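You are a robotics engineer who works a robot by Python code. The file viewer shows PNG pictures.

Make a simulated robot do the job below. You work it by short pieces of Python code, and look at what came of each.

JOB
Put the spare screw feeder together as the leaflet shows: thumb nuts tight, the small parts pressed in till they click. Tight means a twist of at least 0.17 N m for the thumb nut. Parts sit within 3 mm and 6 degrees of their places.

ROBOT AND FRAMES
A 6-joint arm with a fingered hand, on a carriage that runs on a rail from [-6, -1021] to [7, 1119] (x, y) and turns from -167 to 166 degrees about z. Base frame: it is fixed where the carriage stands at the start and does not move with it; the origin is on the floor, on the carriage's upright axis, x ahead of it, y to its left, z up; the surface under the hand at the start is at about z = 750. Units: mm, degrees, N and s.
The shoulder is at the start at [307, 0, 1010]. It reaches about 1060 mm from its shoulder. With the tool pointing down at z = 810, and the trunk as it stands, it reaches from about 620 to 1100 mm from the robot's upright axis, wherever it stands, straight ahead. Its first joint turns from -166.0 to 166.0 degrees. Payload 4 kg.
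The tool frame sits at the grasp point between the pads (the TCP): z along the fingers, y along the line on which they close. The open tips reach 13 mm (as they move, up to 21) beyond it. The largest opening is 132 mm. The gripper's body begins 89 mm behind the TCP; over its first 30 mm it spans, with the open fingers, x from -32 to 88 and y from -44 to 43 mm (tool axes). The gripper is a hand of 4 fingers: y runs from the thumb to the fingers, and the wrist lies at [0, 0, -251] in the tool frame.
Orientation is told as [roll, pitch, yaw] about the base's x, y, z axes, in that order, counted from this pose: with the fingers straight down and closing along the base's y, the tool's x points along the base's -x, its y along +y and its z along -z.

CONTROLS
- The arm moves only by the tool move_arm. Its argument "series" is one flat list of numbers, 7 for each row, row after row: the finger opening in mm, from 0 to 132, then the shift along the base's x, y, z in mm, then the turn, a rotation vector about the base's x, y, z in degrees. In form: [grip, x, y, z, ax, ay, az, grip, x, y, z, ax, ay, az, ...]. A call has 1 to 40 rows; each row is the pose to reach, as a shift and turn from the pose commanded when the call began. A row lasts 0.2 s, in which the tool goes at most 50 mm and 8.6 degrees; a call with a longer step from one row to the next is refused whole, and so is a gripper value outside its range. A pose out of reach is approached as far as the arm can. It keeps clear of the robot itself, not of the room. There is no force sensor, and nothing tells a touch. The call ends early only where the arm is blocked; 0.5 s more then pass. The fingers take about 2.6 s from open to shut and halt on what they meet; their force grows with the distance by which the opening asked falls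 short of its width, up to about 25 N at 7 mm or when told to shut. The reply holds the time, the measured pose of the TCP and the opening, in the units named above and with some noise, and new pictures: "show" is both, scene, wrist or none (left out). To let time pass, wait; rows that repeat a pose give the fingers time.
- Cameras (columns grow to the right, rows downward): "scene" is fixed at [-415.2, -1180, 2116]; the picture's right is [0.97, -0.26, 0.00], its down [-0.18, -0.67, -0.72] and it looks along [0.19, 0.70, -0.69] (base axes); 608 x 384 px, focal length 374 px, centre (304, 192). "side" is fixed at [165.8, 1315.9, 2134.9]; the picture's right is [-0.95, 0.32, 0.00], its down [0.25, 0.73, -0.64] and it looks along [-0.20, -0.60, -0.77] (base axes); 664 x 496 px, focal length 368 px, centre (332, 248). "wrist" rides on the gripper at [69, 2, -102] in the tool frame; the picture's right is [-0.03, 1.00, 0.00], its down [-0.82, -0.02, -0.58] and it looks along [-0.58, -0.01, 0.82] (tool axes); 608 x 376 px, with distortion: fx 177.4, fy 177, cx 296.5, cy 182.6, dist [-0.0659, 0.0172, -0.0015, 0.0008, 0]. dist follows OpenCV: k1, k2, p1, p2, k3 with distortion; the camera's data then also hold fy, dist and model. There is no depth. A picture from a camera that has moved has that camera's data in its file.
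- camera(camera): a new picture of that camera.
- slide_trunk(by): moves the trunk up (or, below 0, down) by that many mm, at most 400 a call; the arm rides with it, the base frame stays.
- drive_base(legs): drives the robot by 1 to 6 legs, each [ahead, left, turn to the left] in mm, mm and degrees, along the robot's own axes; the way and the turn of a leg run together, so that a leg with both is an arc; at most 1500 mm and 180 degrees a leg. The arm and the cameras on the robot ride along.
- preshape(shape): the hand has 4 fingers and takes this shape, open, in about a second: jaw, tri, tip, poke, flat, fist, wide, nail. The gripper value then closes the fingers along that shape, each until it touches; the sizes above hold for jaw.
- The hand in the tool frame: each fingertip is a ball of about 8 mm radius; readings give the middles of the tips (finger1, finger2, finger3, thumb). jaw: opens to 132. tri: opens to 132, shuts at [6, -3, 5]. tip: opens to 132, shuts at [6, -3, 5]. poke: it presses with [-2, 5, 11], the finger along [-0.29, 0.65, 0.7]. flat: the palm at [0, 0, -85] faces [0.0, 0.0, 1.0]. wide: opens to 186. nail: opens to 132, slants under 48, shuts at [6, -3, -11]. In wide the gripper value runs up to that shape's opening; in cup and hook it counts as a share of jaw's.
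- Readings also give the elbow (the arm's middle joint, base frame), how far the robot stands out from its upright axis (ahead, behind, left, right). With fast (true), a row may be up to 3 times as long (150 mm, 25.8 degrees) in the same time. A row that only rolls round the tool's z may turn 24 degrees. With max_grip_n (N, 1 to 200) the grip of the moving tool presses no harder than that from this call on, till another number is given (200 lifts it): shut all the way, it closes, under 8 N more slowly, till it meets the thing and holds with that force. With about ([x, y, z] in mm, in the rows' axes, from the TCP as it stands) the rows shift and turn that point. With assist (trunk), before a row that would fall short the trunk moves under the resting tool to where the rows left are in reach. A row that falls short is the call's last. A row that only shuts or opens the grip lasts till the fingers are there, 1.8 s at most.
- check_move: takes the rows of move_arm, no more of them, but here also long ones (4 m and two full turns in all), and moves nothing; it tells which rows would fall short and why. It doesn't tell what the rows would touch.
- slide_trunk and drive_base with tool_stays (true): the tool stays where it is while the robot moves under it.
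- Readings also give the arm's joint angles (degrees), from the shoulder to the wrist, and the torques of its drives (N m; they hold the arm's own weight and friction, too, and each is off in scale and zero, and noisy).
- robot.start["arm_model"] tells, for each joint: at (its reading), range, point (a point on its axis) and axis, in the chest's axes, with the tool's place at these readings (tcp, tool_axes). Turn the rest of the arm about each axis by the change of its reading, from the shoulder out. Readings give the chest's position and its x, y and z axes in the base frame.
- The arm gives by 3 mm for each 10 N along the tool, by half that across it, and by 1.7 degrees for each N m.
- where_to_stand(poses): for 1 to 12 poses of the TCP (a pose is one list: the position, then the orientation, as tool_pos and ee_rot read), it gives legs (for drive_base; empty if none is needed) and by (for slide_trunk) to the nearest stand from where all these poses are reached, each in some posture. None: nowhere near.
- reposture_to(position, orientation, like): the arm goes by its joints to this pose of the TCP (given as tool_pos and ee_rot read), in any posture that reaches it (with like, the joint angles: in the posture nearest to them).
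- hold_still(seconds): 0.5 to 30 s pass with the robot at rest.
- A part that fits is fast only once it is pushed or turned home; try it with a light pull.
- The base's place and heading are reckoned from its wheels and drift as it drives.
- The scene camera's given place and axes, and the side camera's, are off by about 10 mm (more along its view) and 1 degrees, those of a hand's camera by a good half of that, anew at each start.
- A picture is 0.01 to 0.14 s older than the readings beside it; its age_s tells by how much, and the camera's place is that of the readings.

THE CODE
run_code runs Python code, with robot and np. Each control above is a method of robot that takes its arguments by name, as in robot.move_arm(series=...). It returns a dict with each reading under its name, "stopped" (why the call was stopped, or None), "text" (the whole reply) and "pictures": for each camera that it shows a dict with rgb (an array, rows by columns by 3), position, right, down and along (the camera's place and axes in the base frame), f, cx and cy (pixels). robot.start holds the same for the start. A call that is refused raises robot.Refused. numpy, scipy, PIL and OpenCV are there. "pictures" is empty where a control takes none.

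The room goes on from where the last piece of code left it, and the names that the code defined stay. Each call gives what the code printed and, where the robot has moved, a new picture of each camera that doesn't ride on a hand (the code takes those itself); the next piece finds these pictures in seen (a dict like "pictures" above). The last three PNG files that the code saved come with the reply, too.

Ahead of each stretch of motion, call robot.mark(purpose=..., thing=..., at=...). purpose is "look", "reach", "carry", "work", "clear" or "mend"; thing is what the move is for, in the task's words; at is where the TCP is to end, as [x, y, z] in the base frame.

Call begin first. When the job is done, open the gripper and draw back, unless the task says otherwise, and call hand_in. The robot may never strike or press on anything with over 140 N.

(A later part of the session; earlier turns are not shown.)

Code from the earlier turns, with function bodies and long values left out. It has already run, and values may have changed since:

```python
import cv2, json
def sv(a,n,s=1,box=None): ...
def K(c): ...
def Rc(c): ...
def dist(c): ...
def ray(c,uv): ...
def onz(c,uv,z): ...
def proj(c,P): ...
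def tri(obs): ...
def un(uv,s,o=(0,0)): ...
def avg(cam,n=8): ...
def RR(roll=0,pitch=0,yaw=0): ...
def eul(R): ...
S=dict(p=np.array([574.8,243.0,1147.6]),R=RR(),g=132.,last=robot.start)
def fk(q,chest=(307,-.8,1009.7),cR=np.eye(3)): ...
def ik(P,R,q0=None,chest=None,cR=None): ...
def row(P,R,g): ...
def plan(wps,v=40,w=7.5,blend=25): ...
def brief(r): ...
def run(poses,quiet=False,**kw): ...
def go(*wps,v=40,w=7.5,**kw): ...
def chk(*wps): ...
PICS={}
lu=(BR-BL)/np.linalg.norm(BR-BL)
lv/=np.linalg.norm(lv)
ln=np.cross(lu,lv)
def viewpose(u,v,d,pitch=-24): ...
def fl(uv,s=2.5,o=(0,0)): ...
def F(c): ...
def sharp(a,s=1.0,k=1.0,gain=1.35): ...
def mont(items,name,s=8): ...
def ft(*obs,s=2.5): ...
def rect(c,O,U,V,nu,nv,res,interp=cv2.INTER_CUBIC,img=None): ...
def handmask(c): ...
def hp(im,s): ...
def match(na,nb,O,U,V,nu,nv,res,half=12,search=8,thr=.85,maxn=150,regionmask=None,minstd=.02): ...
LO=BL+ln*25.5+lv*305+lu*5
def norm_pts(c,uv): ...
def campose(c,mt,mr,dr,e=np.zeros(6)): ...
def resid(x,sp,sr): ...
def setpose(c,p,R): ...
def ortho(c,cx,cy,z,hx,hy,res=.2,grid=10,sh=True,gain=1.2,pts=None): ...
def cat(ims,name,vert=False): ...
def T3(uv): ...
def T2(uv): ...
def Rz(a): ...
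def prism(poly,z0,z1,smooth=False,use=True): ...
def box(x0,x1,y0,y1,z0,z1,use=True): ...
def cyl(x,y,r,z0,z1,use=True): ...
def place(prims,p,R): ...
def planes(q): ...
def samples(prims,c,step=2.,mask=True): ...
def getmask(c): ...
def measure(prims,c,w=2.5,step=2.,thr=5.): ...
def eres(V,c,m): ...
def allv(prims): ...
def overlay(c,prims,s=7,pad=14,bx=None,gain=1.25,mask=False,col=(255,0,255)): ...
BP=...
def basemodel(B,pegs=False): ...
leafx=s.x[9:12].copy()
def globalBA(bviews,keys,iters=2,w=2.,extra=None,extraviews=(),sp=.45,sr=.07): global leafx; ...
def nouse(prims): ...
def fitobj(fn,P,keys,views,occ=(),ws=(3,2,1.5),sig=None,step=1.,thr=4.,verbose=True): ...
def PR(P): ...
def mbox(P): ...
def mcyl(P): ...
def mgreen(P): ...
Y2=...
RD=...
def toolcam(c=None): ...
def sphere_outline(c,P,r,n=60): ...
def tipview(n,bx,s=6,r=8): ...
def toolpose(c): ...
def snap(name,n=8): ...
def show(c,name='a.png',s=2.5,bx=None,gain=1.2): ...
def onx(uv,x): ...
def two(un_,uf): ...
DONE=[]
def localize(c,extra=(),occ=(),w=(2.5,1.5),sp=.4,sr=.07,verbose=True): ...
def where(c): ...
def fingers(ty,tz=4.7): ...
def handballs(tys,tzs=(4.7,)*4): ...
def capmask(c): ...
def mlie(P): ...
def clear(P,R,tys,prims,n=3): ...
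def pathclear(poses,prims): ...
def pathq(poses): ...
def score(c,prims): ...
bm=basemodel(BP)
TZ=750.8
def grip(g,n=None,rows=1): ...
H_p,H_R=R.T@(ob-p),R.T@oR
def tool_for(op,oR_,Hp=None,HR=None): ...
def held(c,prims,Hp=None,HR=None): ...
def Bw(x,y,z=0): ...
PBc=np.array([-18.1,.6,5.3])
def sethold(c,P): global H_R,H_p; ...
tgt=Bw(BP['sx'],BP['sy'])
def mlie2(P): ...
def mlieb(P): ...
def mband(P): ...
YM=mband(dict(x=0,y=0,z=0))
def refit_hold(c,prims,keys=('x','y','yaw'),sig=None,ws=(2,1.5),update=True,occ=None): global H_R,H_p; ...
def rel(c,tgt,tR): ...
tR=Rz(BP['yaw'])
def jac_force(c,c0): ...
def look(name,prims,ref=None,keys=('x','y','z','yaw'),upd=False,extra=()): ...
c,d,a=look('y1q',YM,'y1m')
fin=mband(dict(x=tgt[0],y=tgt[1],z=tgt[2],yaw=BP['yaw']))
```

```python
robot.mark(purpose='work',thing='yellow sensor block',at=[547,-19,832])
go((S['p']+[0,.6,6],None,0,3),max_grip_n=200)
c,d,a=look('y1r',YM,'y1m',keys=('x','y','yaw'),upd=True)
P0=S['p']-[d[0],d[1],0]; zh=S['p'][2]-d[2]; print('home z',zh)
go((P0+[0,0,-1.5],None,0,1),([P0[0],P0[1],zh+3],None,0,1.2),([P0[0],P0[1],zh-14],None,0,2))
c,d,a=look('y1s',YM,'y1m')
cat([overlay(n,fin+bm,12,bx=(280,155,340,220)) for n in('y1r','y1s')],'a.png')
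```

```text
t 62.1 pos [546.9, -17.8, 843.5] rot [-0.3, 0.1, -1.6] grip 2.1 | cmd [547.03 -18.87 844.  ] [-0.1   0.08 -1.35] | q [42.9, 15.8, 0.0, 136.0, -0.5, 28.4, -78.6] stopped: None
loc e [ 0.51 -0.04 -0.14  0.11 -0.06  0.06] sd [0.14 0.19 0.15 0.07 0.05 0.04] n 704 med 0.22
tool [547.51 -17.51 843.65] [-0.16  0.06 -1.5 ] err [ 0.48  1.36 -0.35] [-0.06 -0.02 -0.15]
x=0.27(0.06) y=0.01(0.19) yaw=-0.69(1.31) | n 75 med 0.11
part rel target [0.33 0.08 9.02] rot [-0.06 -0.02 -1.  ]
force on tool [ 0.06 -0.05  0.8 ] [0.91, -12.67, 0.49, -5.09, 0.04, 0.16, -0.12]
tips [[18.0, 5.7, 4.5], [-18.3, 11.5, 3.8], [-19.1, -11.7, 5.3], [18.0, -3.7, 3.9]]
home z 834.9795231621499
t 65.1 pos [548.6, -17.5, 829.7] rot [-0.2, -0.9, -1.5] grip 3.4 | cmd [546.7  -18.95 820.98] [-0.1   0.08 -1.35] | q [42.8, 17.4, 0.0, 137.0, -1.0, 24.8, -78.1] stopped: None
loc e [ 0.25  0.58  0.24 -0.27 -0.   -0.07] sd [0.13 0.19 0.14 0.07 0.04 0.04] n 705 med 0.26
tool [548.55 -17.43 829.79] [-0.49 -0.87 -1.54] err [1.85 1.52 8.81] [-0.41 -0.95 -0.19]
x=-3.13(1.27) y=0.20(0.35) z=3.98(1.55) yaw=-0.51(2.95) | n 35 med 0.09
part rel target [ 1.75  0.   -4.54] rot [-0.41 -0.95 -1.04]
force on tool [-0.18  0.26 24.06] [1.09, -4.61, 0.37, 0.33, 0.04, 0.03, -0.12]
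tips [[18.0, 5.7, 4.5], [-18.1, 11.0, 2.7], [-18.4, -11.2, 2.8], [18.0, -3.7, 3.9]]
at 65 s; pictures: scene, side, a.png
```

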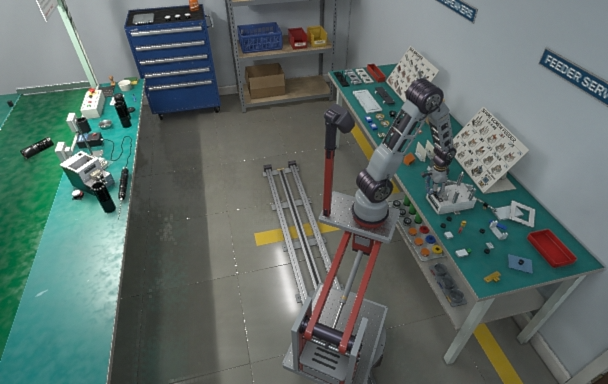

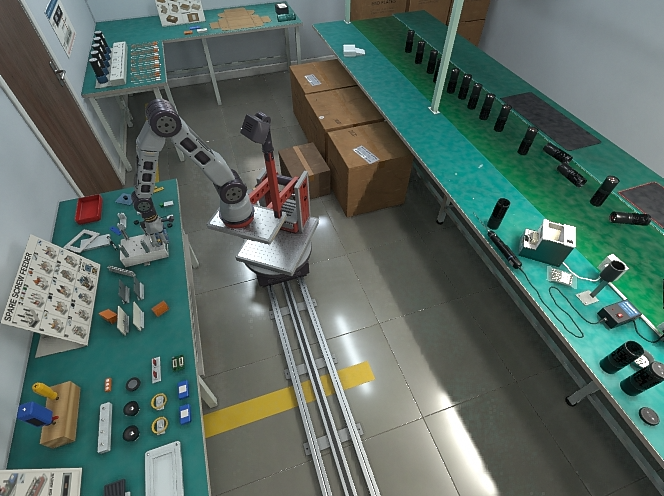

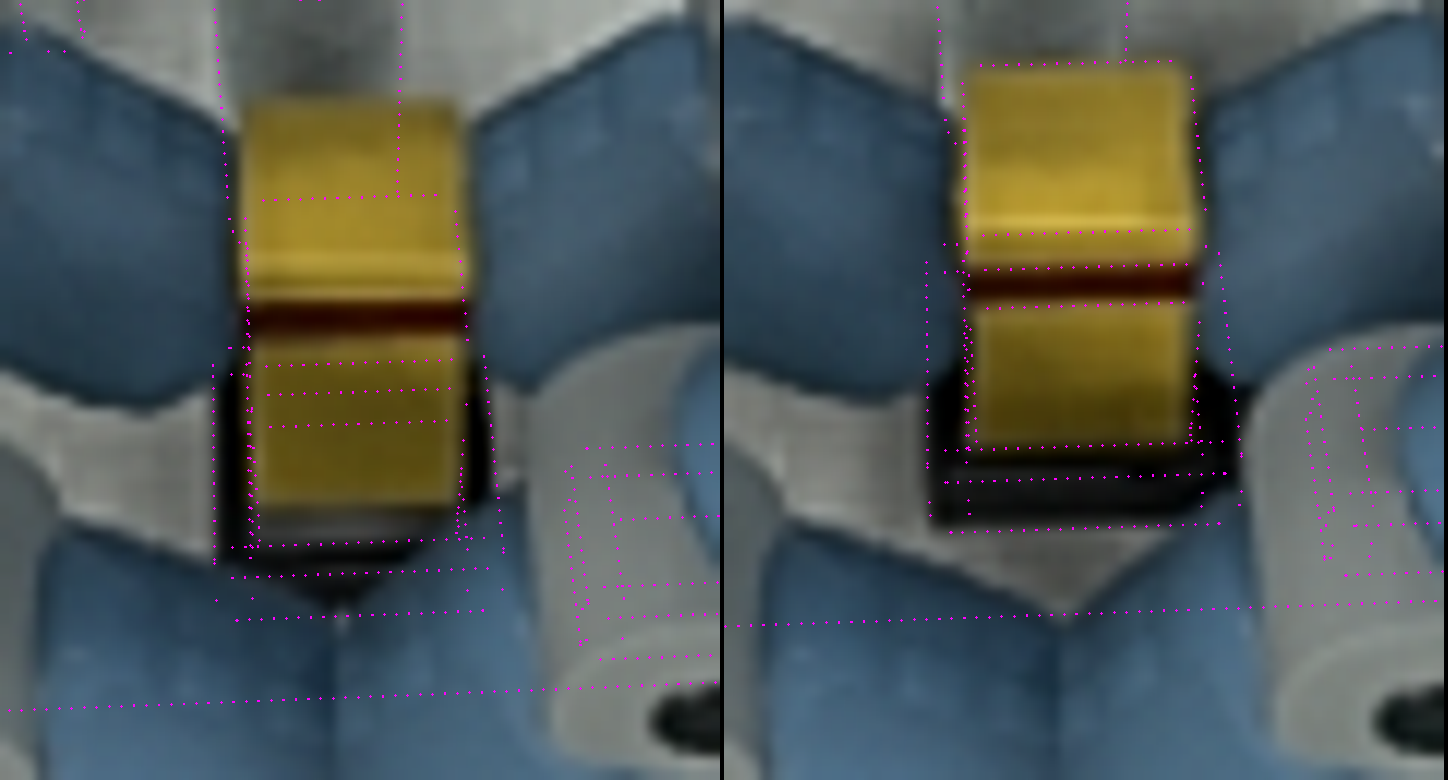

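```python
def seat(c,fn,tgt,yaw,P=None,keys=('z',),ws=(3,2,1.5)):
    return fitobj(fn,{**(P or {}),**dict(x=tgt[0],y=tgt[1],z=tgt[2],yaw=yaw)},list(keys),[c],bm+DONE,ws=ws)
go(([P0[0],P0[1],zh-1],None,0,4),([P0[0],P0[1],zh+2],None,0,1))
c,d,a=look('y1t',YM,'y1m')
for n in('y1o','y1p','y1q','y1s','y1t'): print(n,seat(PICS[n],mband,tgt,BP['yaw'],keys=('z','y'))['z']-tgt[2])
cat([overlay(n,fin+bm,12,bx=(280,155,340,220)) for n in('y1t',)],'a.png')
```

```text
t 67.0 pos [546.4, -17.4, 836.2] rot [-0.3, 0.2, -1.6] grip 2.4 | cmd [546.7  -18.95 836.98] [-0.1   0.08 -1.35] | q [43.0, 16.7, 0.0, 136.4, -0.5, 27.1, -78.6] stopped: None
loc e [ 0.51  0.3  -0.01 -0.02 -0.16  0.  ] sd [0.17 0.16 0.17 0.06 0.05 0.04] n 680 med 0.27
tool [547.04 -17.57 836.26] [-0.32  0.06 -1.54] err [ 0.34  1.38 -0.72] [-0.21 -0.02 -0.19]
x=-1.15(0.73) y=-0.07(0.19) z=1.33(0.88) yaw=0.20(1.47) | n 61 med 0.09
part rel target [-0.14 -0.05  1.62] rot [-0.21 -0.02 -1.04]
force on tool [ 1.5  -0.02 -0.42] [0.58, -13.33, 0.68, -3.72, -0.03, 0.35, -0.12]
tips [[18.0, 5.7, 4.5], [-18.1, 11.3, 3.7], [-18.3, -11.7, 5.4], [18.0, -3.7, 3.9]]
z=810.52(0.09) y=-17.08(0.09) | n 55 med 0.08
y1o -0.3387753257648001
z=810.79(0.10) y=-17.16(0.13) | n 56 med 0.09
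y1p -0.06379097672152056
z=810.58(0.13) y=-18.22(0.11) | n 62 med 0.23
y1q -0.26950356991301305
z=811.00(0.12) y=-16.90(0.13) | n 47 med 0.26
y1s 0.14673297483238912
z=812.20(0.09) y=-17.33(0.15) | n 59 med 0.12
y1t 1.349547792598628
at 67 s; pictures: scene, side, a.png
```

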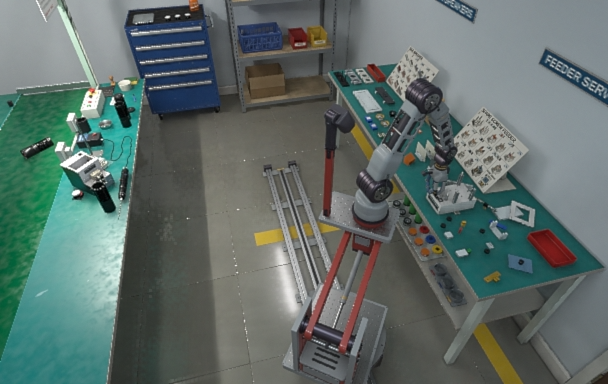

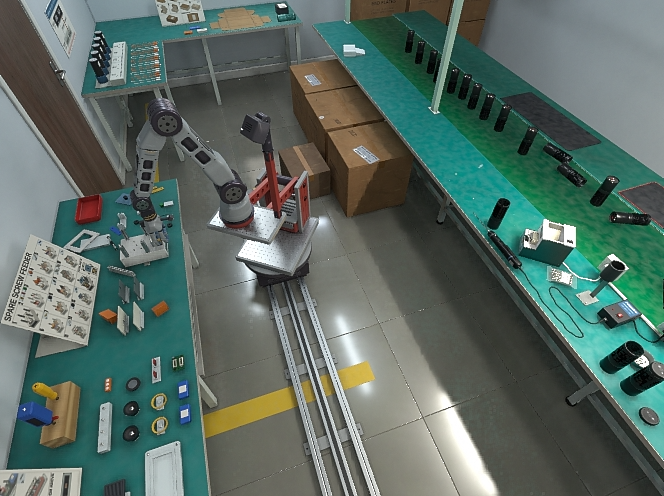

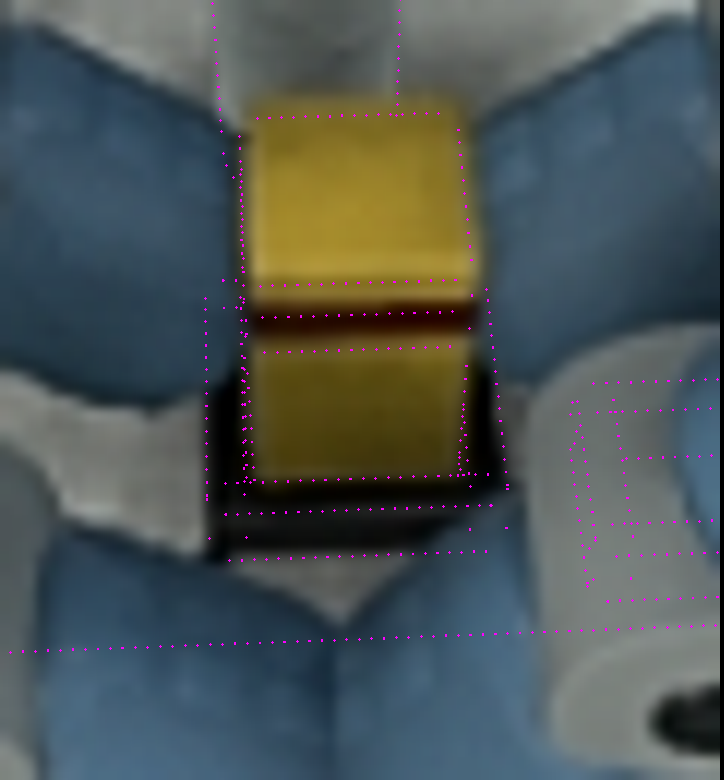

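```python
def tshift(ca,cb,bx):
    a=cv2.cvtColor(F(ca),cv2.COLOR_RGB2GRAY).astype(np.float32);b=cv2.cvtColor(F(cb),cv2.COLOR_RGB2GRAY).astype(np.float32)
    t=a[bx[1]:bx[3],bx[0]:bx[2]]; Wm=np.array([[1,0,bx[0]],[0,1,bx[1]]],np.float32)
    s=cv2.matchTemplate(b[bx[1]-5:bx[3]+5,bx[0]-5:bx[2]+5],t,cv2.TM_CCOEFF_NORMED); j,i=np.unravel_index(s.argmax(),s.shape); Wm[0,2]+=i-5;Wm[1,2]+=j-5
    try: cc,Wm=cv2.findTransformECC(t,b,Wm,cv2.MOTION_TRANSLATION,(3,50,1e-6),None,1)
    except Exception as e: return np.array([np.nan,np.nan])
    return Wm[:,2]-bx[:2]
for n in 'klmnopqrst':
    c=PICS['y1'+n]; print(n,'band',tshift(PICS['y1m'],c,(302,177,318,187)),'capL',tshift(PICS['y1m'],c,(260,166,276,178)),'capR',tshift(PICS['y1m'],c,(344,164,358,176)),'z',round(toolpose(c)[0][2],2),'cmd',round(c['cmd'][0][2],2),jac_force(c,PICS['y1m']))
# rectified final panel from three pictures
n_=ln+leafx[0]/100*lu+leafx[1]/100*lv; O_=LO+lu*200-lv*150+ln*leafx[2]; n_/=np.linalg.norm(n_)
U_=np.cross([0,0,1],n_);U_/=np.linalg.norm(U_); U_*=np.sign(U_@lu); V_=np.cross(U_,n_); V_*=-np.sign(V_[2])
def panel(u0,v0,w,h,views,res=.1):
    ims=[rect(PICS[v],O_+U_*u0+V_*v0,U_,V_,int(w/res),int(h/res),res,img=sharp(PICS[v]['rgb'],1,1,1.35))[0].astype(float) for v in views]; return np.mean(ims,0).astype(np.uint8)
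Pf=panel(50,50,85,90,['L2','L3']); sv(Pf,'a.png',1.3)
P2=panel(-112,-128,85,90,['L1']); sv(P2,'b.png',1.3)
```

```text
k band [0.05 0.01] capL [ 0.02 -0.02] capR [0.05 0.03] z 834.64 cmd 835.12 [ 0.26 -0.24  0.36]
l band [-0.03  0.01] capL [ 0. -0.] capR [-0.01  0.  ] z 843.39 cmd 844.12 [-0.01  0.12  0.59]
m band [0. 0.] capL [0. 0.] capR [0. 0.] z 842.14 cmd 843.12 [-0. -0. -0.]
n band [-0.02  0.01] capL [ 0.01 -0.02] capR [-0.02  0.03] z 837.8 cmd 838.12 [ 0.22 -0.39  0.62]
o band [-1.   -0.89] capL [ 0.03 -0.  ] capR [0.2  0.11] z 832.33 cmd 830.12 [ 2.36 -0.84  6.7 ]
p band [ 0.09 -1.72] capL [-0.35  0.11] capR [0.08 0.07] z 831.6 cmd 826.12 [ 1.67  0.83 14.24]
q band [ 0.03 -0.  ] capL [0.13 0.03] capR [0.02 0.06] z 837.78 cmd 838.0 [ 0.52  0.6  -0.87]
r band [-0.03 -0.18] capL [0.13 0.09] capR [-0.19  0.03] z 843.65 cmd 844.0 [ 0.06 -0.05  0.8 ]
s band [-0.65 -3.25] capL [-0.77  0.08] capR [0.59 0.02] z 829.79 cmd 820.98 [-0.17  0.26 24.06]
t band [ 0.06 -0.05] capL [0.58 0.12] capR [0.28 0.02] z 836.26 cmd 836.98 [ 1.5  -0.02 -0.42]
at 67 s; pictures: a.png, b.png
```

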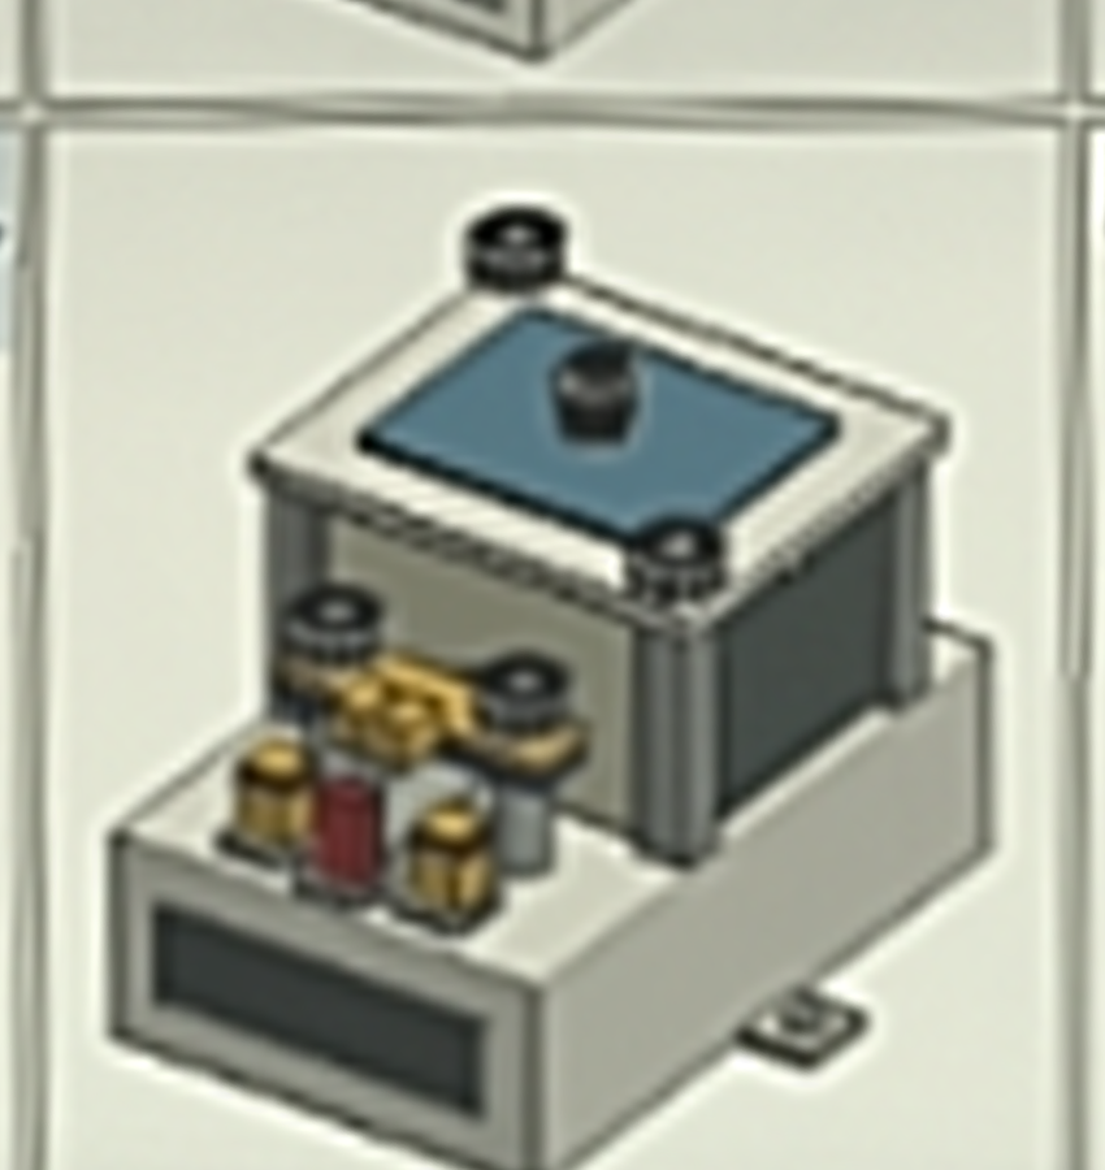

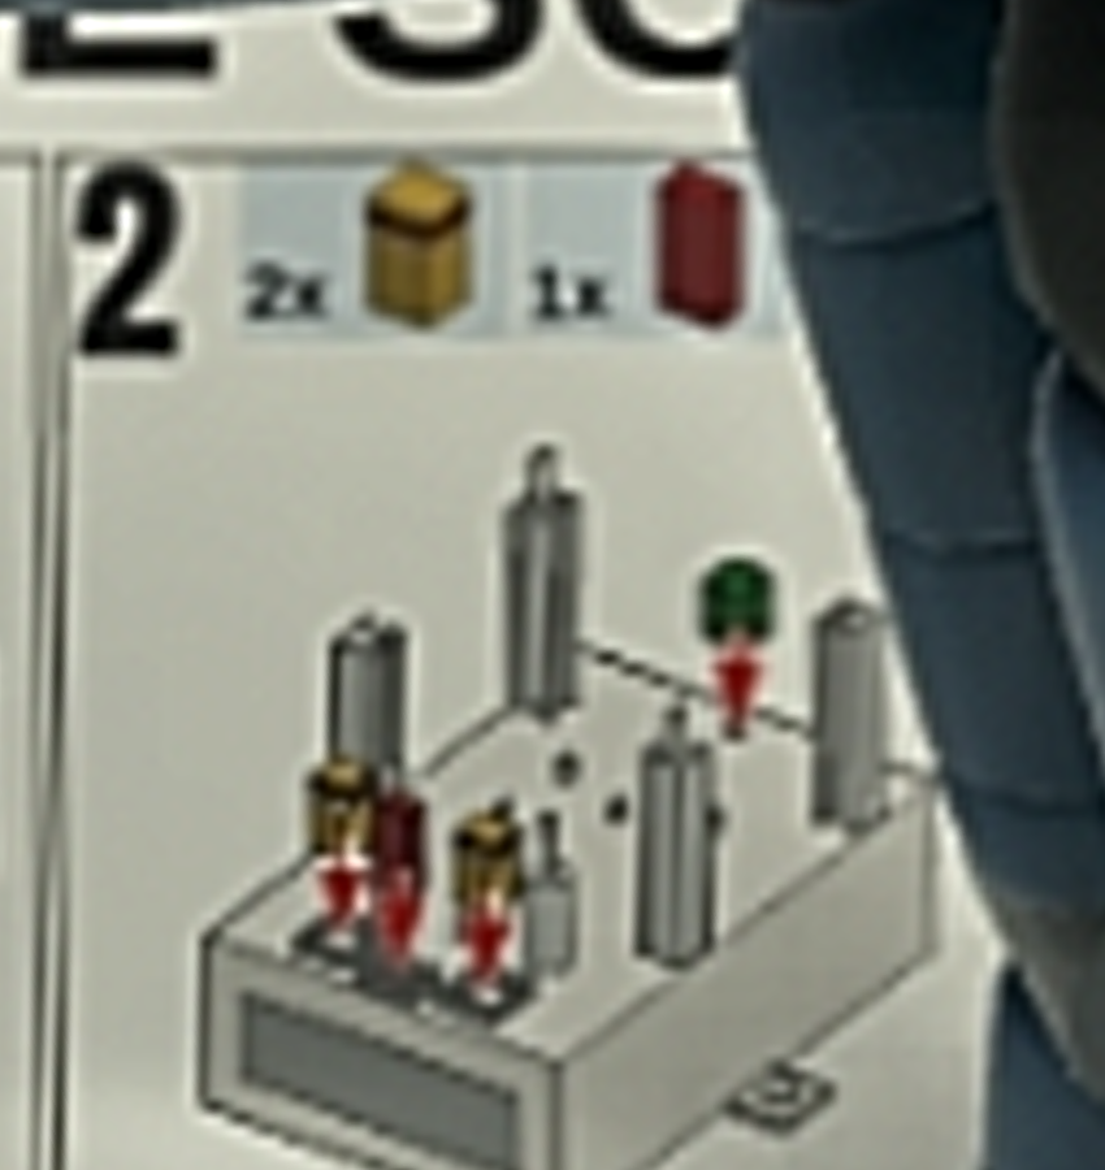

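```python
robot.mark(purpose='work',thing='yellow sensor block',at=[547,-19,832])
go((S['p']+[0,0,11],None,0,3))
ref=snap('y1u'); localize(ref,occ=held(ref,YM),verbose=False); refit_hold(ref,YM); d,a=rel(ref,tgt,tR)
P0=S['p']-[d[0],d[1],0]; zh=S['p'][2]-d[2]; print(zh)
def gauge(name,ref,bx,prims):
    c=snap(name); localize(c,occ=held(c,prims),verbose=False); p,R=toolpose(c); print(name,'cmd',round(S['p'][2]-zh,2),'rel',p+R@H_p-tgt,'shift',tshift(ref,c,bx),'F',jac_force(c,ref)); return c
BX=(302,177,318,187)
for k,dz in enumerate([4,2.5,1.5,.5,-.5,-2]):
    run(plan([([P0[0],P0[1],zh+8],None,0,2)]*(k==0)+[([P0[0],P0[1],zh+dz],None,0,1)]),quiet=True); gauge('y1v%d'%k,ref,BX,YM)
```

```text
t 68.3 pos [546.2, -17.1, 847.1] rot [-0.3, 0.2, -1.6] grip 2.4 | cmd [546.7  -18.95 847.98] [-0.1   0.08 -1.35] | q [42.8, 15.3, 0.0, 135.9, -0.5, 29.1, -78.5] stopped: None
x=0.12(0.07) y=-0.35(0.15) yaw=-0.49(1.10) | n 73 med 0.08
part rel target [ 0.59  0.5  12.44] rot [-0.19  0.07 -1.57]
835.5436795852249
y1v0 cmd 4.0 rel [ 0.14 -0.62  4.79] shift [-0.17  0.01] F [-0.38  0.76  1.78]
y1v1 cmd 2.5 rel [-0.11 -1.86  3.48] shift [-0.85  0.01] F [-0.16  1.33 -0.18]
y1v2 cmd 1.5 rel [-0.06 -1.63  2.75] shift [-1.1  -0.13] F [-0.45  1.79  3.87]
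y1v3 cmd 0.5 rel [ 0.15 -1.39  2.59] shift [-1.2  -0.26] F [-0.94  1.45  4.89]
y1v4 cmd -0.5 rel [ 0.48 -0.73  2.21] shift [-1.13 -0.33] F [-1.03  1.11  6.  ]
y1v5 cmd -2.0 rel [ 0.62 -0.74  1.68] shift [ 0.29 -0.72] F [1.09 0.7  6.31]
at 72 s; pictures: scene, side
```

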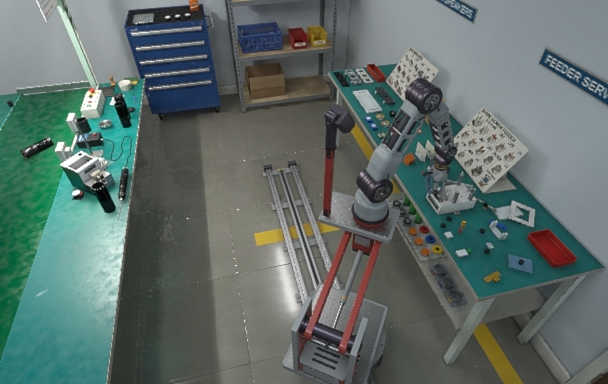

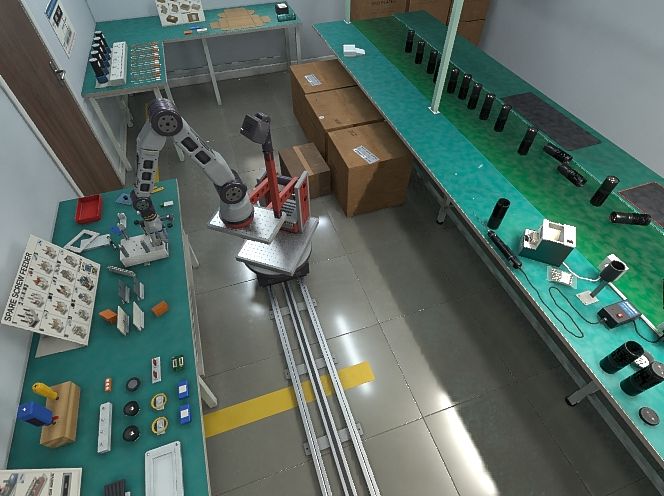

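```python
for k,dz in enumerate([-3.5,-5,-6.5,-8]):
    run(plan([([P0[0],P0[1],zh+dz],None,0,1)]),quiet=True); c=gauge('y1w%d'%k,ref,BX,YM)
    zs=seat(c,mband,tgt,BP['yaw'],keys=('z','y'),ws=(2,1.5))['z']-tgt[2]
    p,R=toolpose(c)
    if (p+R@H_p-tgt)[2]-tshift(ref,c,BX)[1]*1.33<1.0: break
cat([overlay(n,fin+bm,12,bx=(280,155,340,220)) for n in('y1v5',c)],'a.png')
```

```text
y1w0 cmd -3.5 rel [ 0.7  -0.14 -1.66] shift [-1.18 -0.33] F [2.7  1.58 2.14]
z=810.26(0.08) y=-17.04(0.10) | n 53 med 0.05
at 73 s; pictures: scene, side, a.png
```

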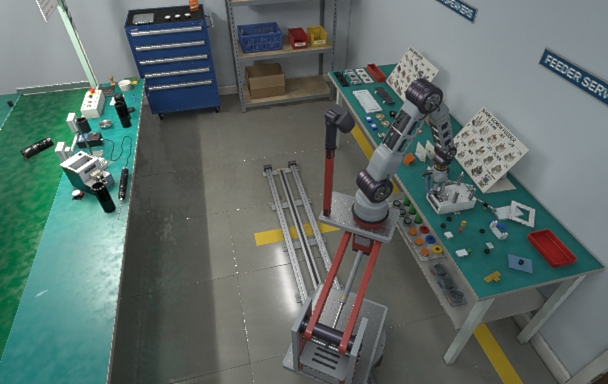

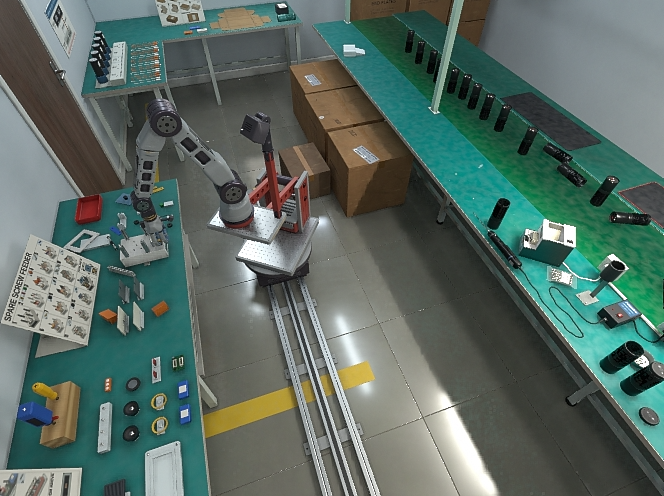

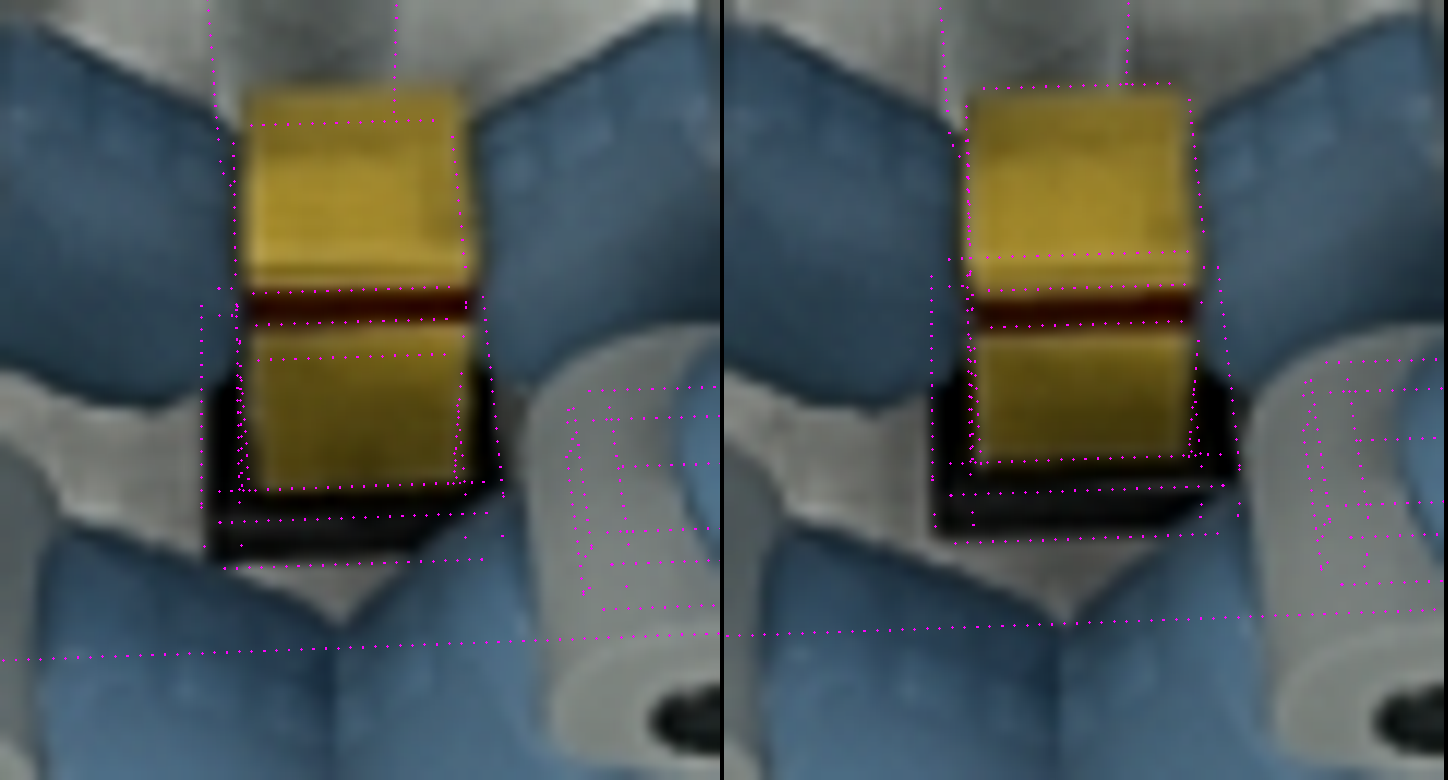

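```python
run(plan([([P0[0],P0[1],zh-.6],None,0,.8)]),quiet=True); c=gauge('y1x',ref,BX,YM); seat(c,mband,tgt,BP['yaw'],keys=('z','y'),ws=(2,1.5))
for n in('y1w0','y1x','y1v5'): print(n,tshift(ref,PICS[n],(300,163,322,187)))
cat([overlay(n,fin+bm,12,bx=(280,155,340,220)) for n in(c,)],'a.png')
```

```text
y1x cmd -0.6 rel [ 0.75 -0.25 -1.55] shift [-0.6  0. ] F [ 2.95  3.03 -1.39]
z=810.15(0.09) y=-16.99(0.14) | n 60 med 0.09
y1w0 [-0.47 -0.4 ]
y1x [-0.67 -0.02]
y1v5 [-0.22 -0.74]
at 75 s; pictures: scene, side, a.png
```

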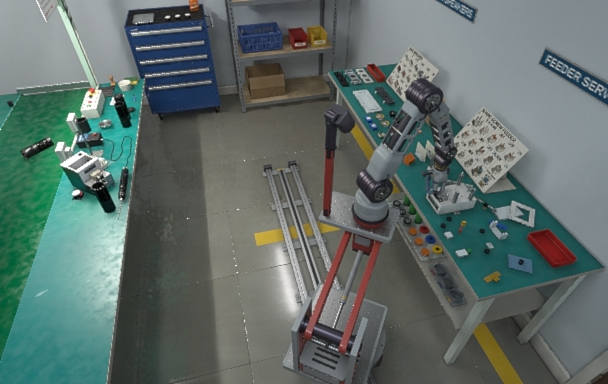

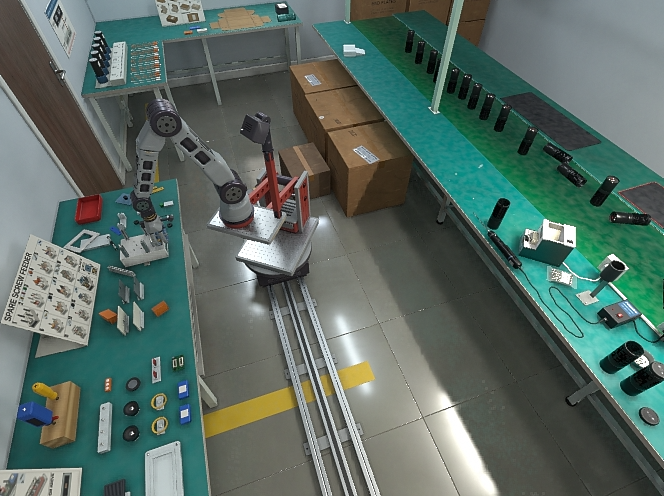

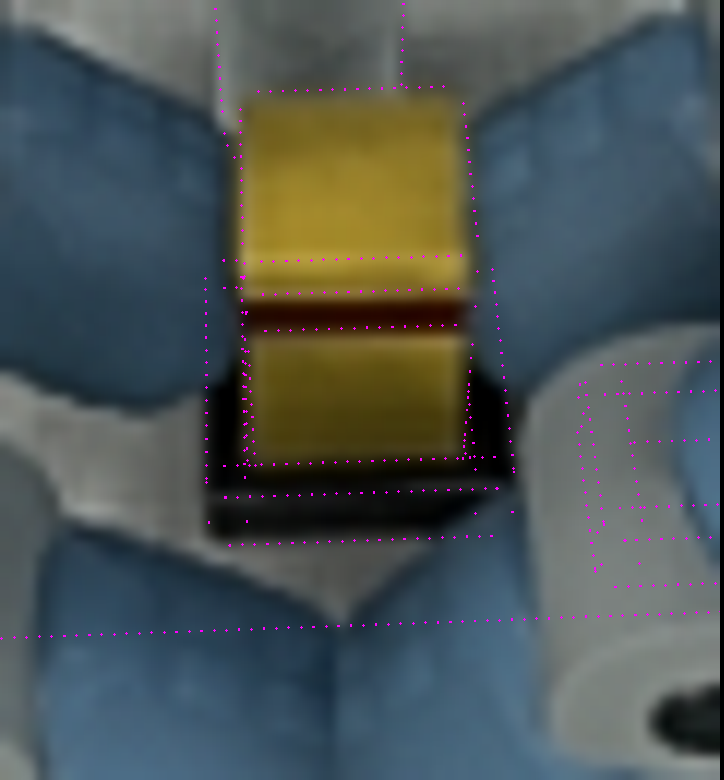

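```python
DONE+= [dict(q) for q in place([box(-7,7,-7,7,0,26)],tgt,tR)]
Y2=fitobj(mband,dict(Y2,x=Y2['x']-2,y=Y2['y']+.5,z=TZ),['x','y','yaw'],['b3','b2','y1a'],bm,sig=dict(yaw=20))
RD=fitobj(mbox,dict(RD,x=RD['x']-2,z=TZ),['x','y','yaw','a','b','h'],['b3','b2','y1a','y1d'],bm,sig=dict(yaw=20))
NUT=[]
for uv in((997,715),(1093,826),(1101,526),(1297,590)):
    q=onz(PICS['b3'],fl(uv),TZ+12); NUT.append(fitobj(mcyl,dict(x=q[0],y=q[1],z=TZ,r=12,h=12),['x','y','r','h'],['b3','b2','start'],bm,ws=(2,1.5)))
NP=sum([mcyl(n) for n in NUT],[])
R1=RR(0,0,Y2['yaw']); G=np.array([Y2['x'],Y2['y'],TZ+18.5])-R1@PBc
print(G,clear(G,R1,23,mbox(RD)+NP+bm),clear(G,R1,8,mbox(RD)+NP+bm))
R2=RR(0,10,Y2['yaw']); G_=np.array([Y2['x'],Y2['y'],TZ+18.5])-R2@PBc
print(clear(G_,R2,25,mbox(RD)+NP+bm))
robot.mark(purpose='clear',thing='yellow sensor block',at=(S['p']+[0,0,40]).tolist())
go((S['p']+[0,0,-1],None,0,1),quiet=True); grip(32)
c=snap('y1z'); localize(c,verbose=False); seat(c,mband,tgt,BP['yaw'],keys=('z','y','yaw'),ws=(2,1.5))
overlay(c,fin+bm,12,bx=(280,155,340,220)).save('a.png')
```

```text
x=628.64(0.07) y=-200.98(0.06) yaw=-19.24(0.72) | n 336 med 0.24
x=587.36(0.04) y=-237.12(0.12) yaw=44.15(0.76) a=13.35(0.16) b=7.55(0.11) h=29.13(0.11) | n 375 med 0.14
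x=580.71(0.14) y=-153.17(0.24) r=12.29(0.09) h=11.43(0.54) | n 114 med 0.16
x=530.30(0.14) y=-187.08(0.26) r=12.58(0.11) h=9.84(0.46) | n 103 med 0.14
x=693.12(0.15) y=-265.54(0.30) r=12.44(0.13) h=9.64(0.41) | n 105 med 0.12
x=643.24(0.16) y=-377.32(0.34) r=12.47(0.13) h=10.42(0.28) | n 166 med 0.22
[ 611.35 -195.58  774.6 ] [(1.4, 0, [18.0, -34.0, -8.0]), (4.8, 1, [18.0, 26.0, 1.0]), (28.6, 10, [18.0, 47.0, -50.0])] [(7.5, 0, [18.0, -27.0, -13.0]), (7.8, 1, [18.0, 18.0, -4.0]), (33.5, 5, [18.0, 41.0, -46.0])]
[(1.8, 0, [18.0, -34.0, -5.0]), (5.9, 1, [18.0, 25.0, 5.0]), (31.0, 10, [18.0, 48.0, -50.0])]
t 75.9 pos [545.2, -18.7, 833.0] rot [-0.3, 0.2, -1.5] grip 31.2 | cmd [546.12 -19.45 833.94] [-0.1   0.08 -1.35] | q [43.0, 17.1, 0.0, 136.5, -0.6, 26.6, -78.6] stopped: None
tips [[18.6, 24.2, 4.4], [-17.8, 24.5, 4.5], [-18.2, -25.6, 5.7], [18.4, -24.0, 4.7]]
z=810.55(0.06) y=-17.35(0.08) yaw=-0.66(0.66) | n 122 med 0.12
at 76 s; pictures: scene, side, a.png
```

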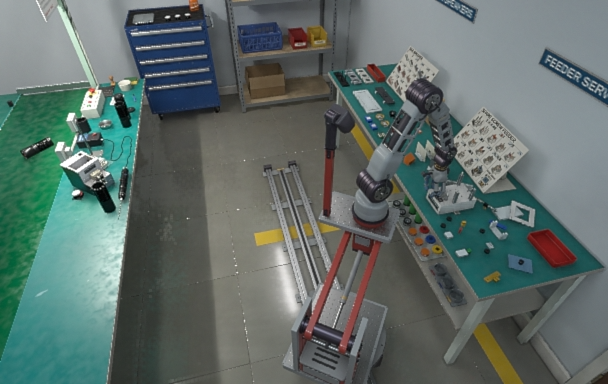

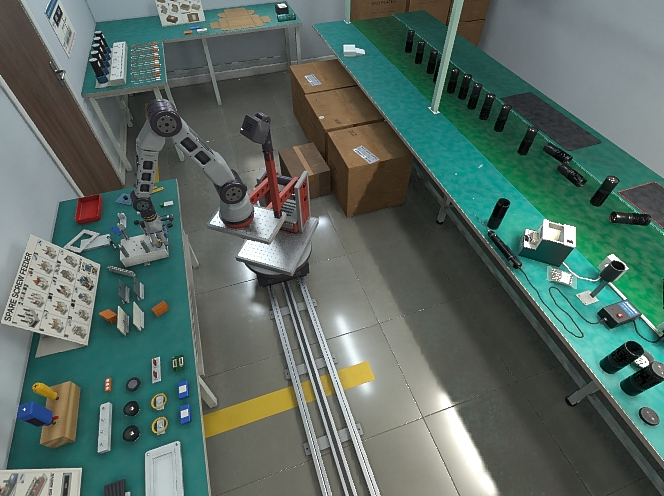

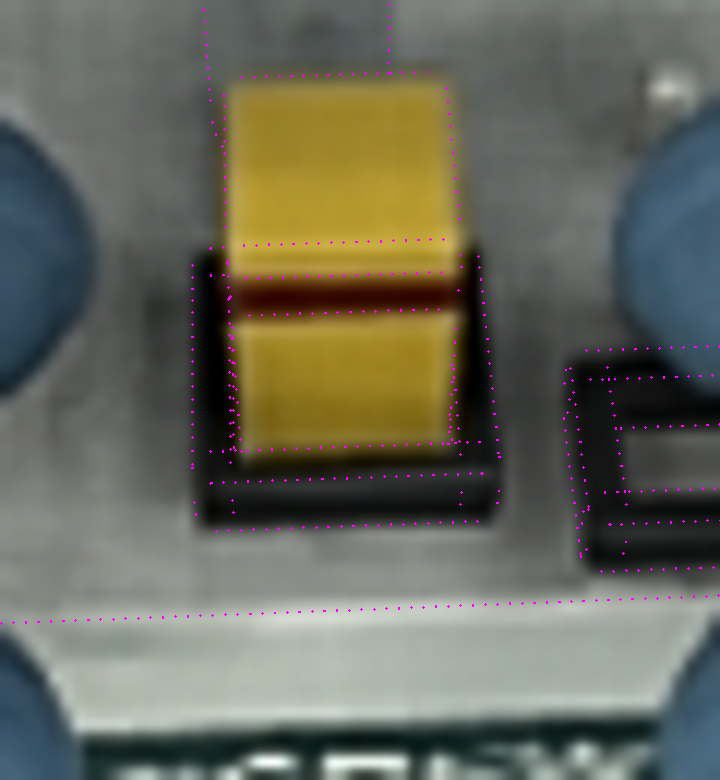

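```python
R1=RR(0,0,Y2['yaw']-3); G=np.array([Y2['x'],Y2['y'],TZ+20])-R1@PBc
OB=mbox(RD)+NP+bm+DONE
print(clear(G,R1,21.5,OB))
path=plan([(S['p']+[0,0,22],None,32,6),(S['p']+[-3,-10,42],RR(0,0,-3),32,15),([548,-120,880],RR(0,0,-12),27),([590,-190,845],R1,27),(G+[0,0,40],R1,27,20),(G+[0,0,24],R1,27,6)])
print(pathclear(path[3:],OB))
robot.mark(purpose='reach',thing='second yellow sensor block',at=G.tolist())
run(path)
c=snap('y2a'); localize(c); p,R=where(c); print(c['tips'])
Y2=fitobj(mband,Y2,['x','y','yaw'],[c],bm,ws=(2.5,1.5)); RD=fitobj(mbox,RD,['x','y','yaw'],['b3','b2',c],bm)
overlay(c,mband(Y2)+mbox(RD)+bm+NP,3,bx=(100,60,508,376)).save('a.png')
```

```text
[(4.8, 0, [18.0, -36.0, -11.0]), (6.0, 1, [18.0, 24.0, 1.0]), (28.0, 10, [18.0, 46.0, -50.0])]
(10.4, 14, [-18.0, 46.0, -50.0])
t 79.2 pos [610.9, -193.4, 800.9] rot [0.1, 0.2, -22.3] grip 27.6 | cmd [ 611.66 -194.68  800.1 ] [  0.     0.   -22.24] | q [67.6, 27.6, 0.0, 124.9, -0.1, 27.6, -82.9] stopped: None
loc e [ 0.47  0.94 -0.86  0.24 -0.13  0.01] sd [0.06 0.05 0.07 0.03 0.02 0.03] n 1349 med 0.21
tool [ 611.54 -191.92  799.64] [  0.29   0.17 -22.27] err [-0.12  2.76 -0.46] [ 0.33  0.05 -0.03]
[[17.8, 21.6, 5.0], [-18.7, 21.3, 4.7], [-17.8, -21.4, 5.7], [17.8, -21.2, 5.3]]
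x=627.96(0.05) y=-200.17(0.04) yaw=-19.72(0.50) | n 198 med 0.11
x=587.54(0.05) y=-236.82(0.08) yaw=44.22(0.65) | n 207 med 0.13
at 79 s; pictures: scene, side, a.png
```

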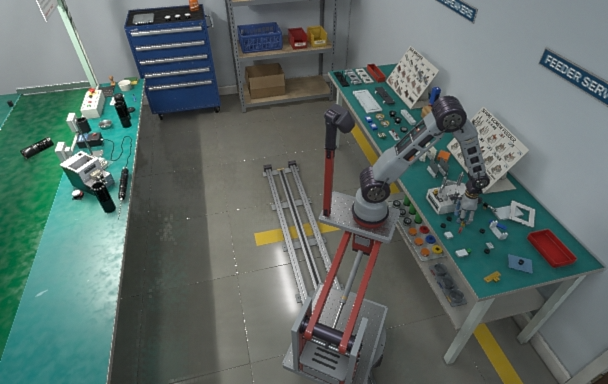

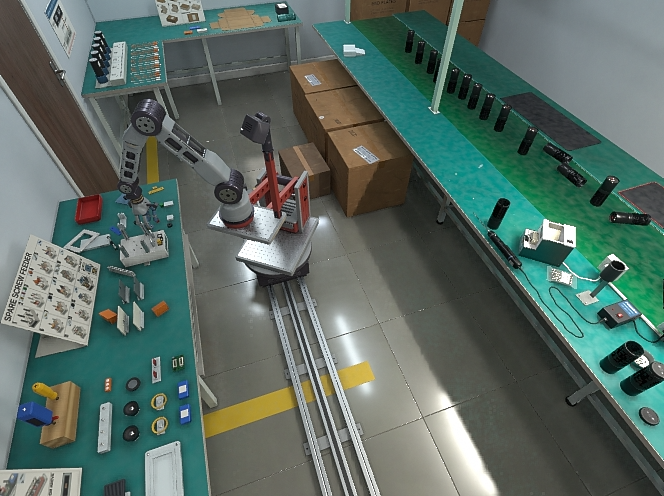

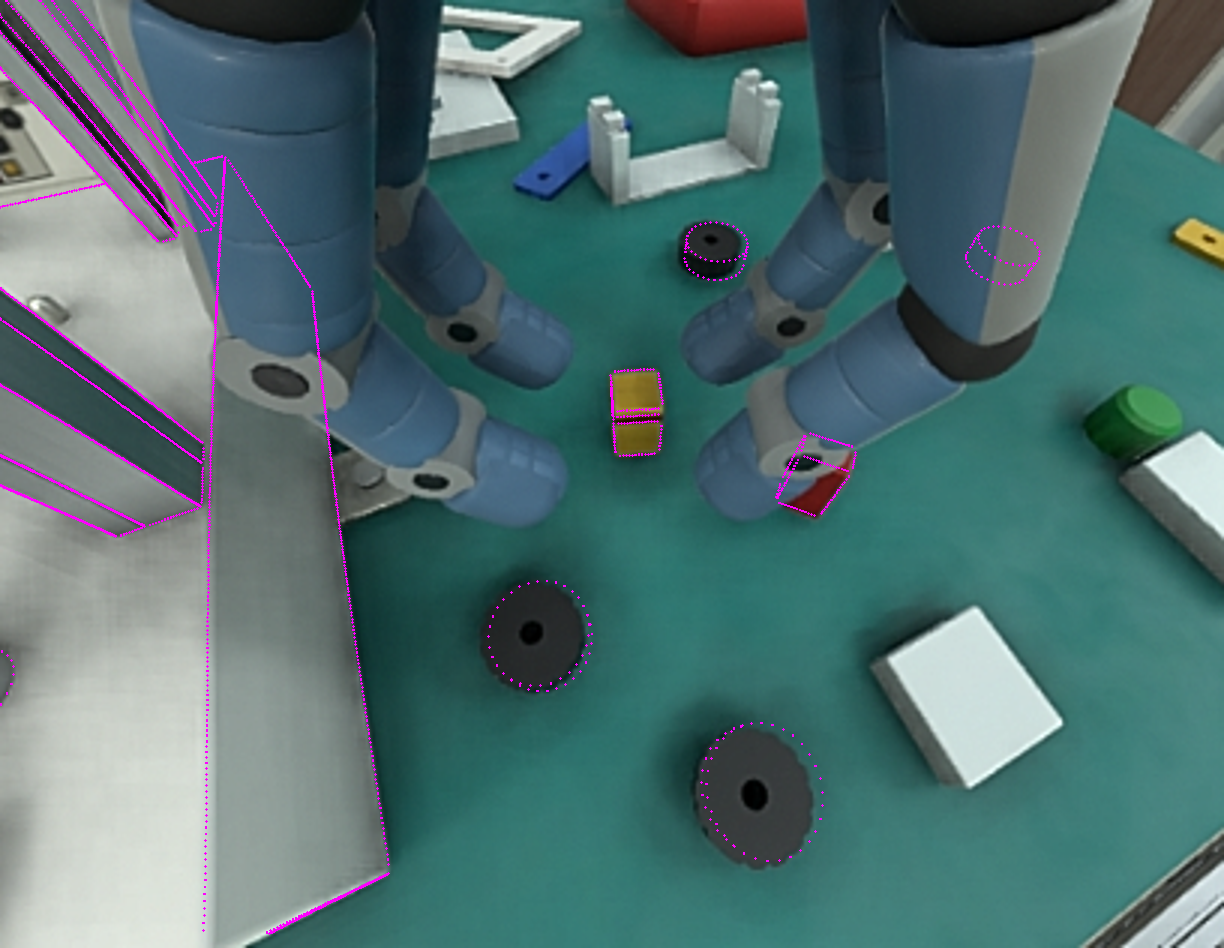

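```python
err=p-S['p']; G=np.array([Y2['x'],Y2['y'],TZ+20])-R@PBc-err
go((G,None,27,3.5),quiet=True); grip(0,20)
c=snap('y2b'); localize(c); p,R=where(c)
Yk=fitobj(mband,Y2,['x','y','yaw'],[c],bm,ws=(2.5,1.5)); sethold(c,Yk)
tgt=Bw(BP['sx'],-BP['sy']); Gt,Rt=tool_for(tgt,tR); Rt=RR(0,0,eul(Rt)[2]); Gt=tgt-Rt@H_p; E0=np.array([.4,1.,-.3])
path=plan([(S['p']+[0,0,20],None,0,7),(S['p']+[-8,4,60],None,0,25),([565,-150,872],RR(0,0,-12),0),(Gt+[-5,-12,40],Rt,0),(Gt-E0+[0,0,22],Rt,0,12),(Gt-E0+[0,0,10],Rt,0,4)])
print(pathclear(path[3:],OB),clear(Gt,Rt,24,OB))
robot.mark(purpose='carry',thing='second yellow sensor block',at=Gt.tolist())
run(path)
c,d,a=look('y2c',YM,keys=('x','y','yaw'),upd=True)
cat([overlay('y2b',held(PICS['y2b'],YM)+bm,8,bx=(260,140,360,240)),overlay(c,held(c,YM)+bm,8,bx=(260,140,360,240))],'a.png')
```

```text
t 82.8 pos [612.4, -195.1, 776.9] rot [0.1, 0.1, -22.3] grip 0.2 | cmd [ 611.1  -196.65  776.61] [  0.     0.   -22.24] | q [67.9, 30.8, 0.0, 125.0, -0.1, 24.4, -83.2] stopped: None
tips [[18.3, 5.4, 4.9], [-17.8, 10.7, 5.1], [-17.8, -13.2, 5.6], [17.7, -4.3, 4.2]]
loc e [ 0.5   0.7  -0.74  0.2  -0.02 -0.05] sd [0.1  0.14 0.09 0.05 0.03 0.04] n 501 med 0.1
tool [ 612.23 -194.09  775.15] [  0.26   0.16 -22.33] err [ 1.13  2.56 -1.46] [ 0.3   0.05 -0.08]
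x=628.05(0.08) y=-200.63(0.15) yaw=-19.76(1.06) | n 87 med 0.13
hold [-17.18  -0.14  24.3 ] [ 0.26 -0.15 -2.57]
(14.7, 38, [-18.0, -8.0, 5.0]) [(2.4, 40, [-18.0, 35.0, -8.0]), (5.9, 33, [-18.0, 24.0, 5.0]), (7.1, 34, [-18.0, 24.0, 5.0])]
t 85.7 pos [548.4, -68.3, 844.5] rot [0.0, 0.4, -3.1] grip 0.2 | cmd [547.99 -69.07 845.46] [ 0.    0.   -2.87] | q [51.0, 15.3, 0.0, 136.4, -0.2, 28.6, -85.5] stopped: None
loc e [ 0.93 -0.22 -0.05  0.12 -0.11  0.06] sd [0.15 0.19 0.13 0.06 0.05 0.04] n 679 med 0.25
tool [548.84 -67.98 844.71] [ 0.06  0.32 -2.96] err [ 0.86  1.09 -0.75] [ 0.08  0.31 -0.09]
x=0.19(0.07) y=0.23(0.17) yaw=-0.96(1.43) | n 84 med 0.11
part rel target [0.51 0.32 9.46] rot [-0.19  0.16 -1.05]
tips [[18.3, 5.4, 4.9], [-17.8, 10.7, 5.1], [-17.8, -13.2, 5.6], [17.7, -4.3, 4.2]]
at 86 s; pictures: scene, side, a.png
```

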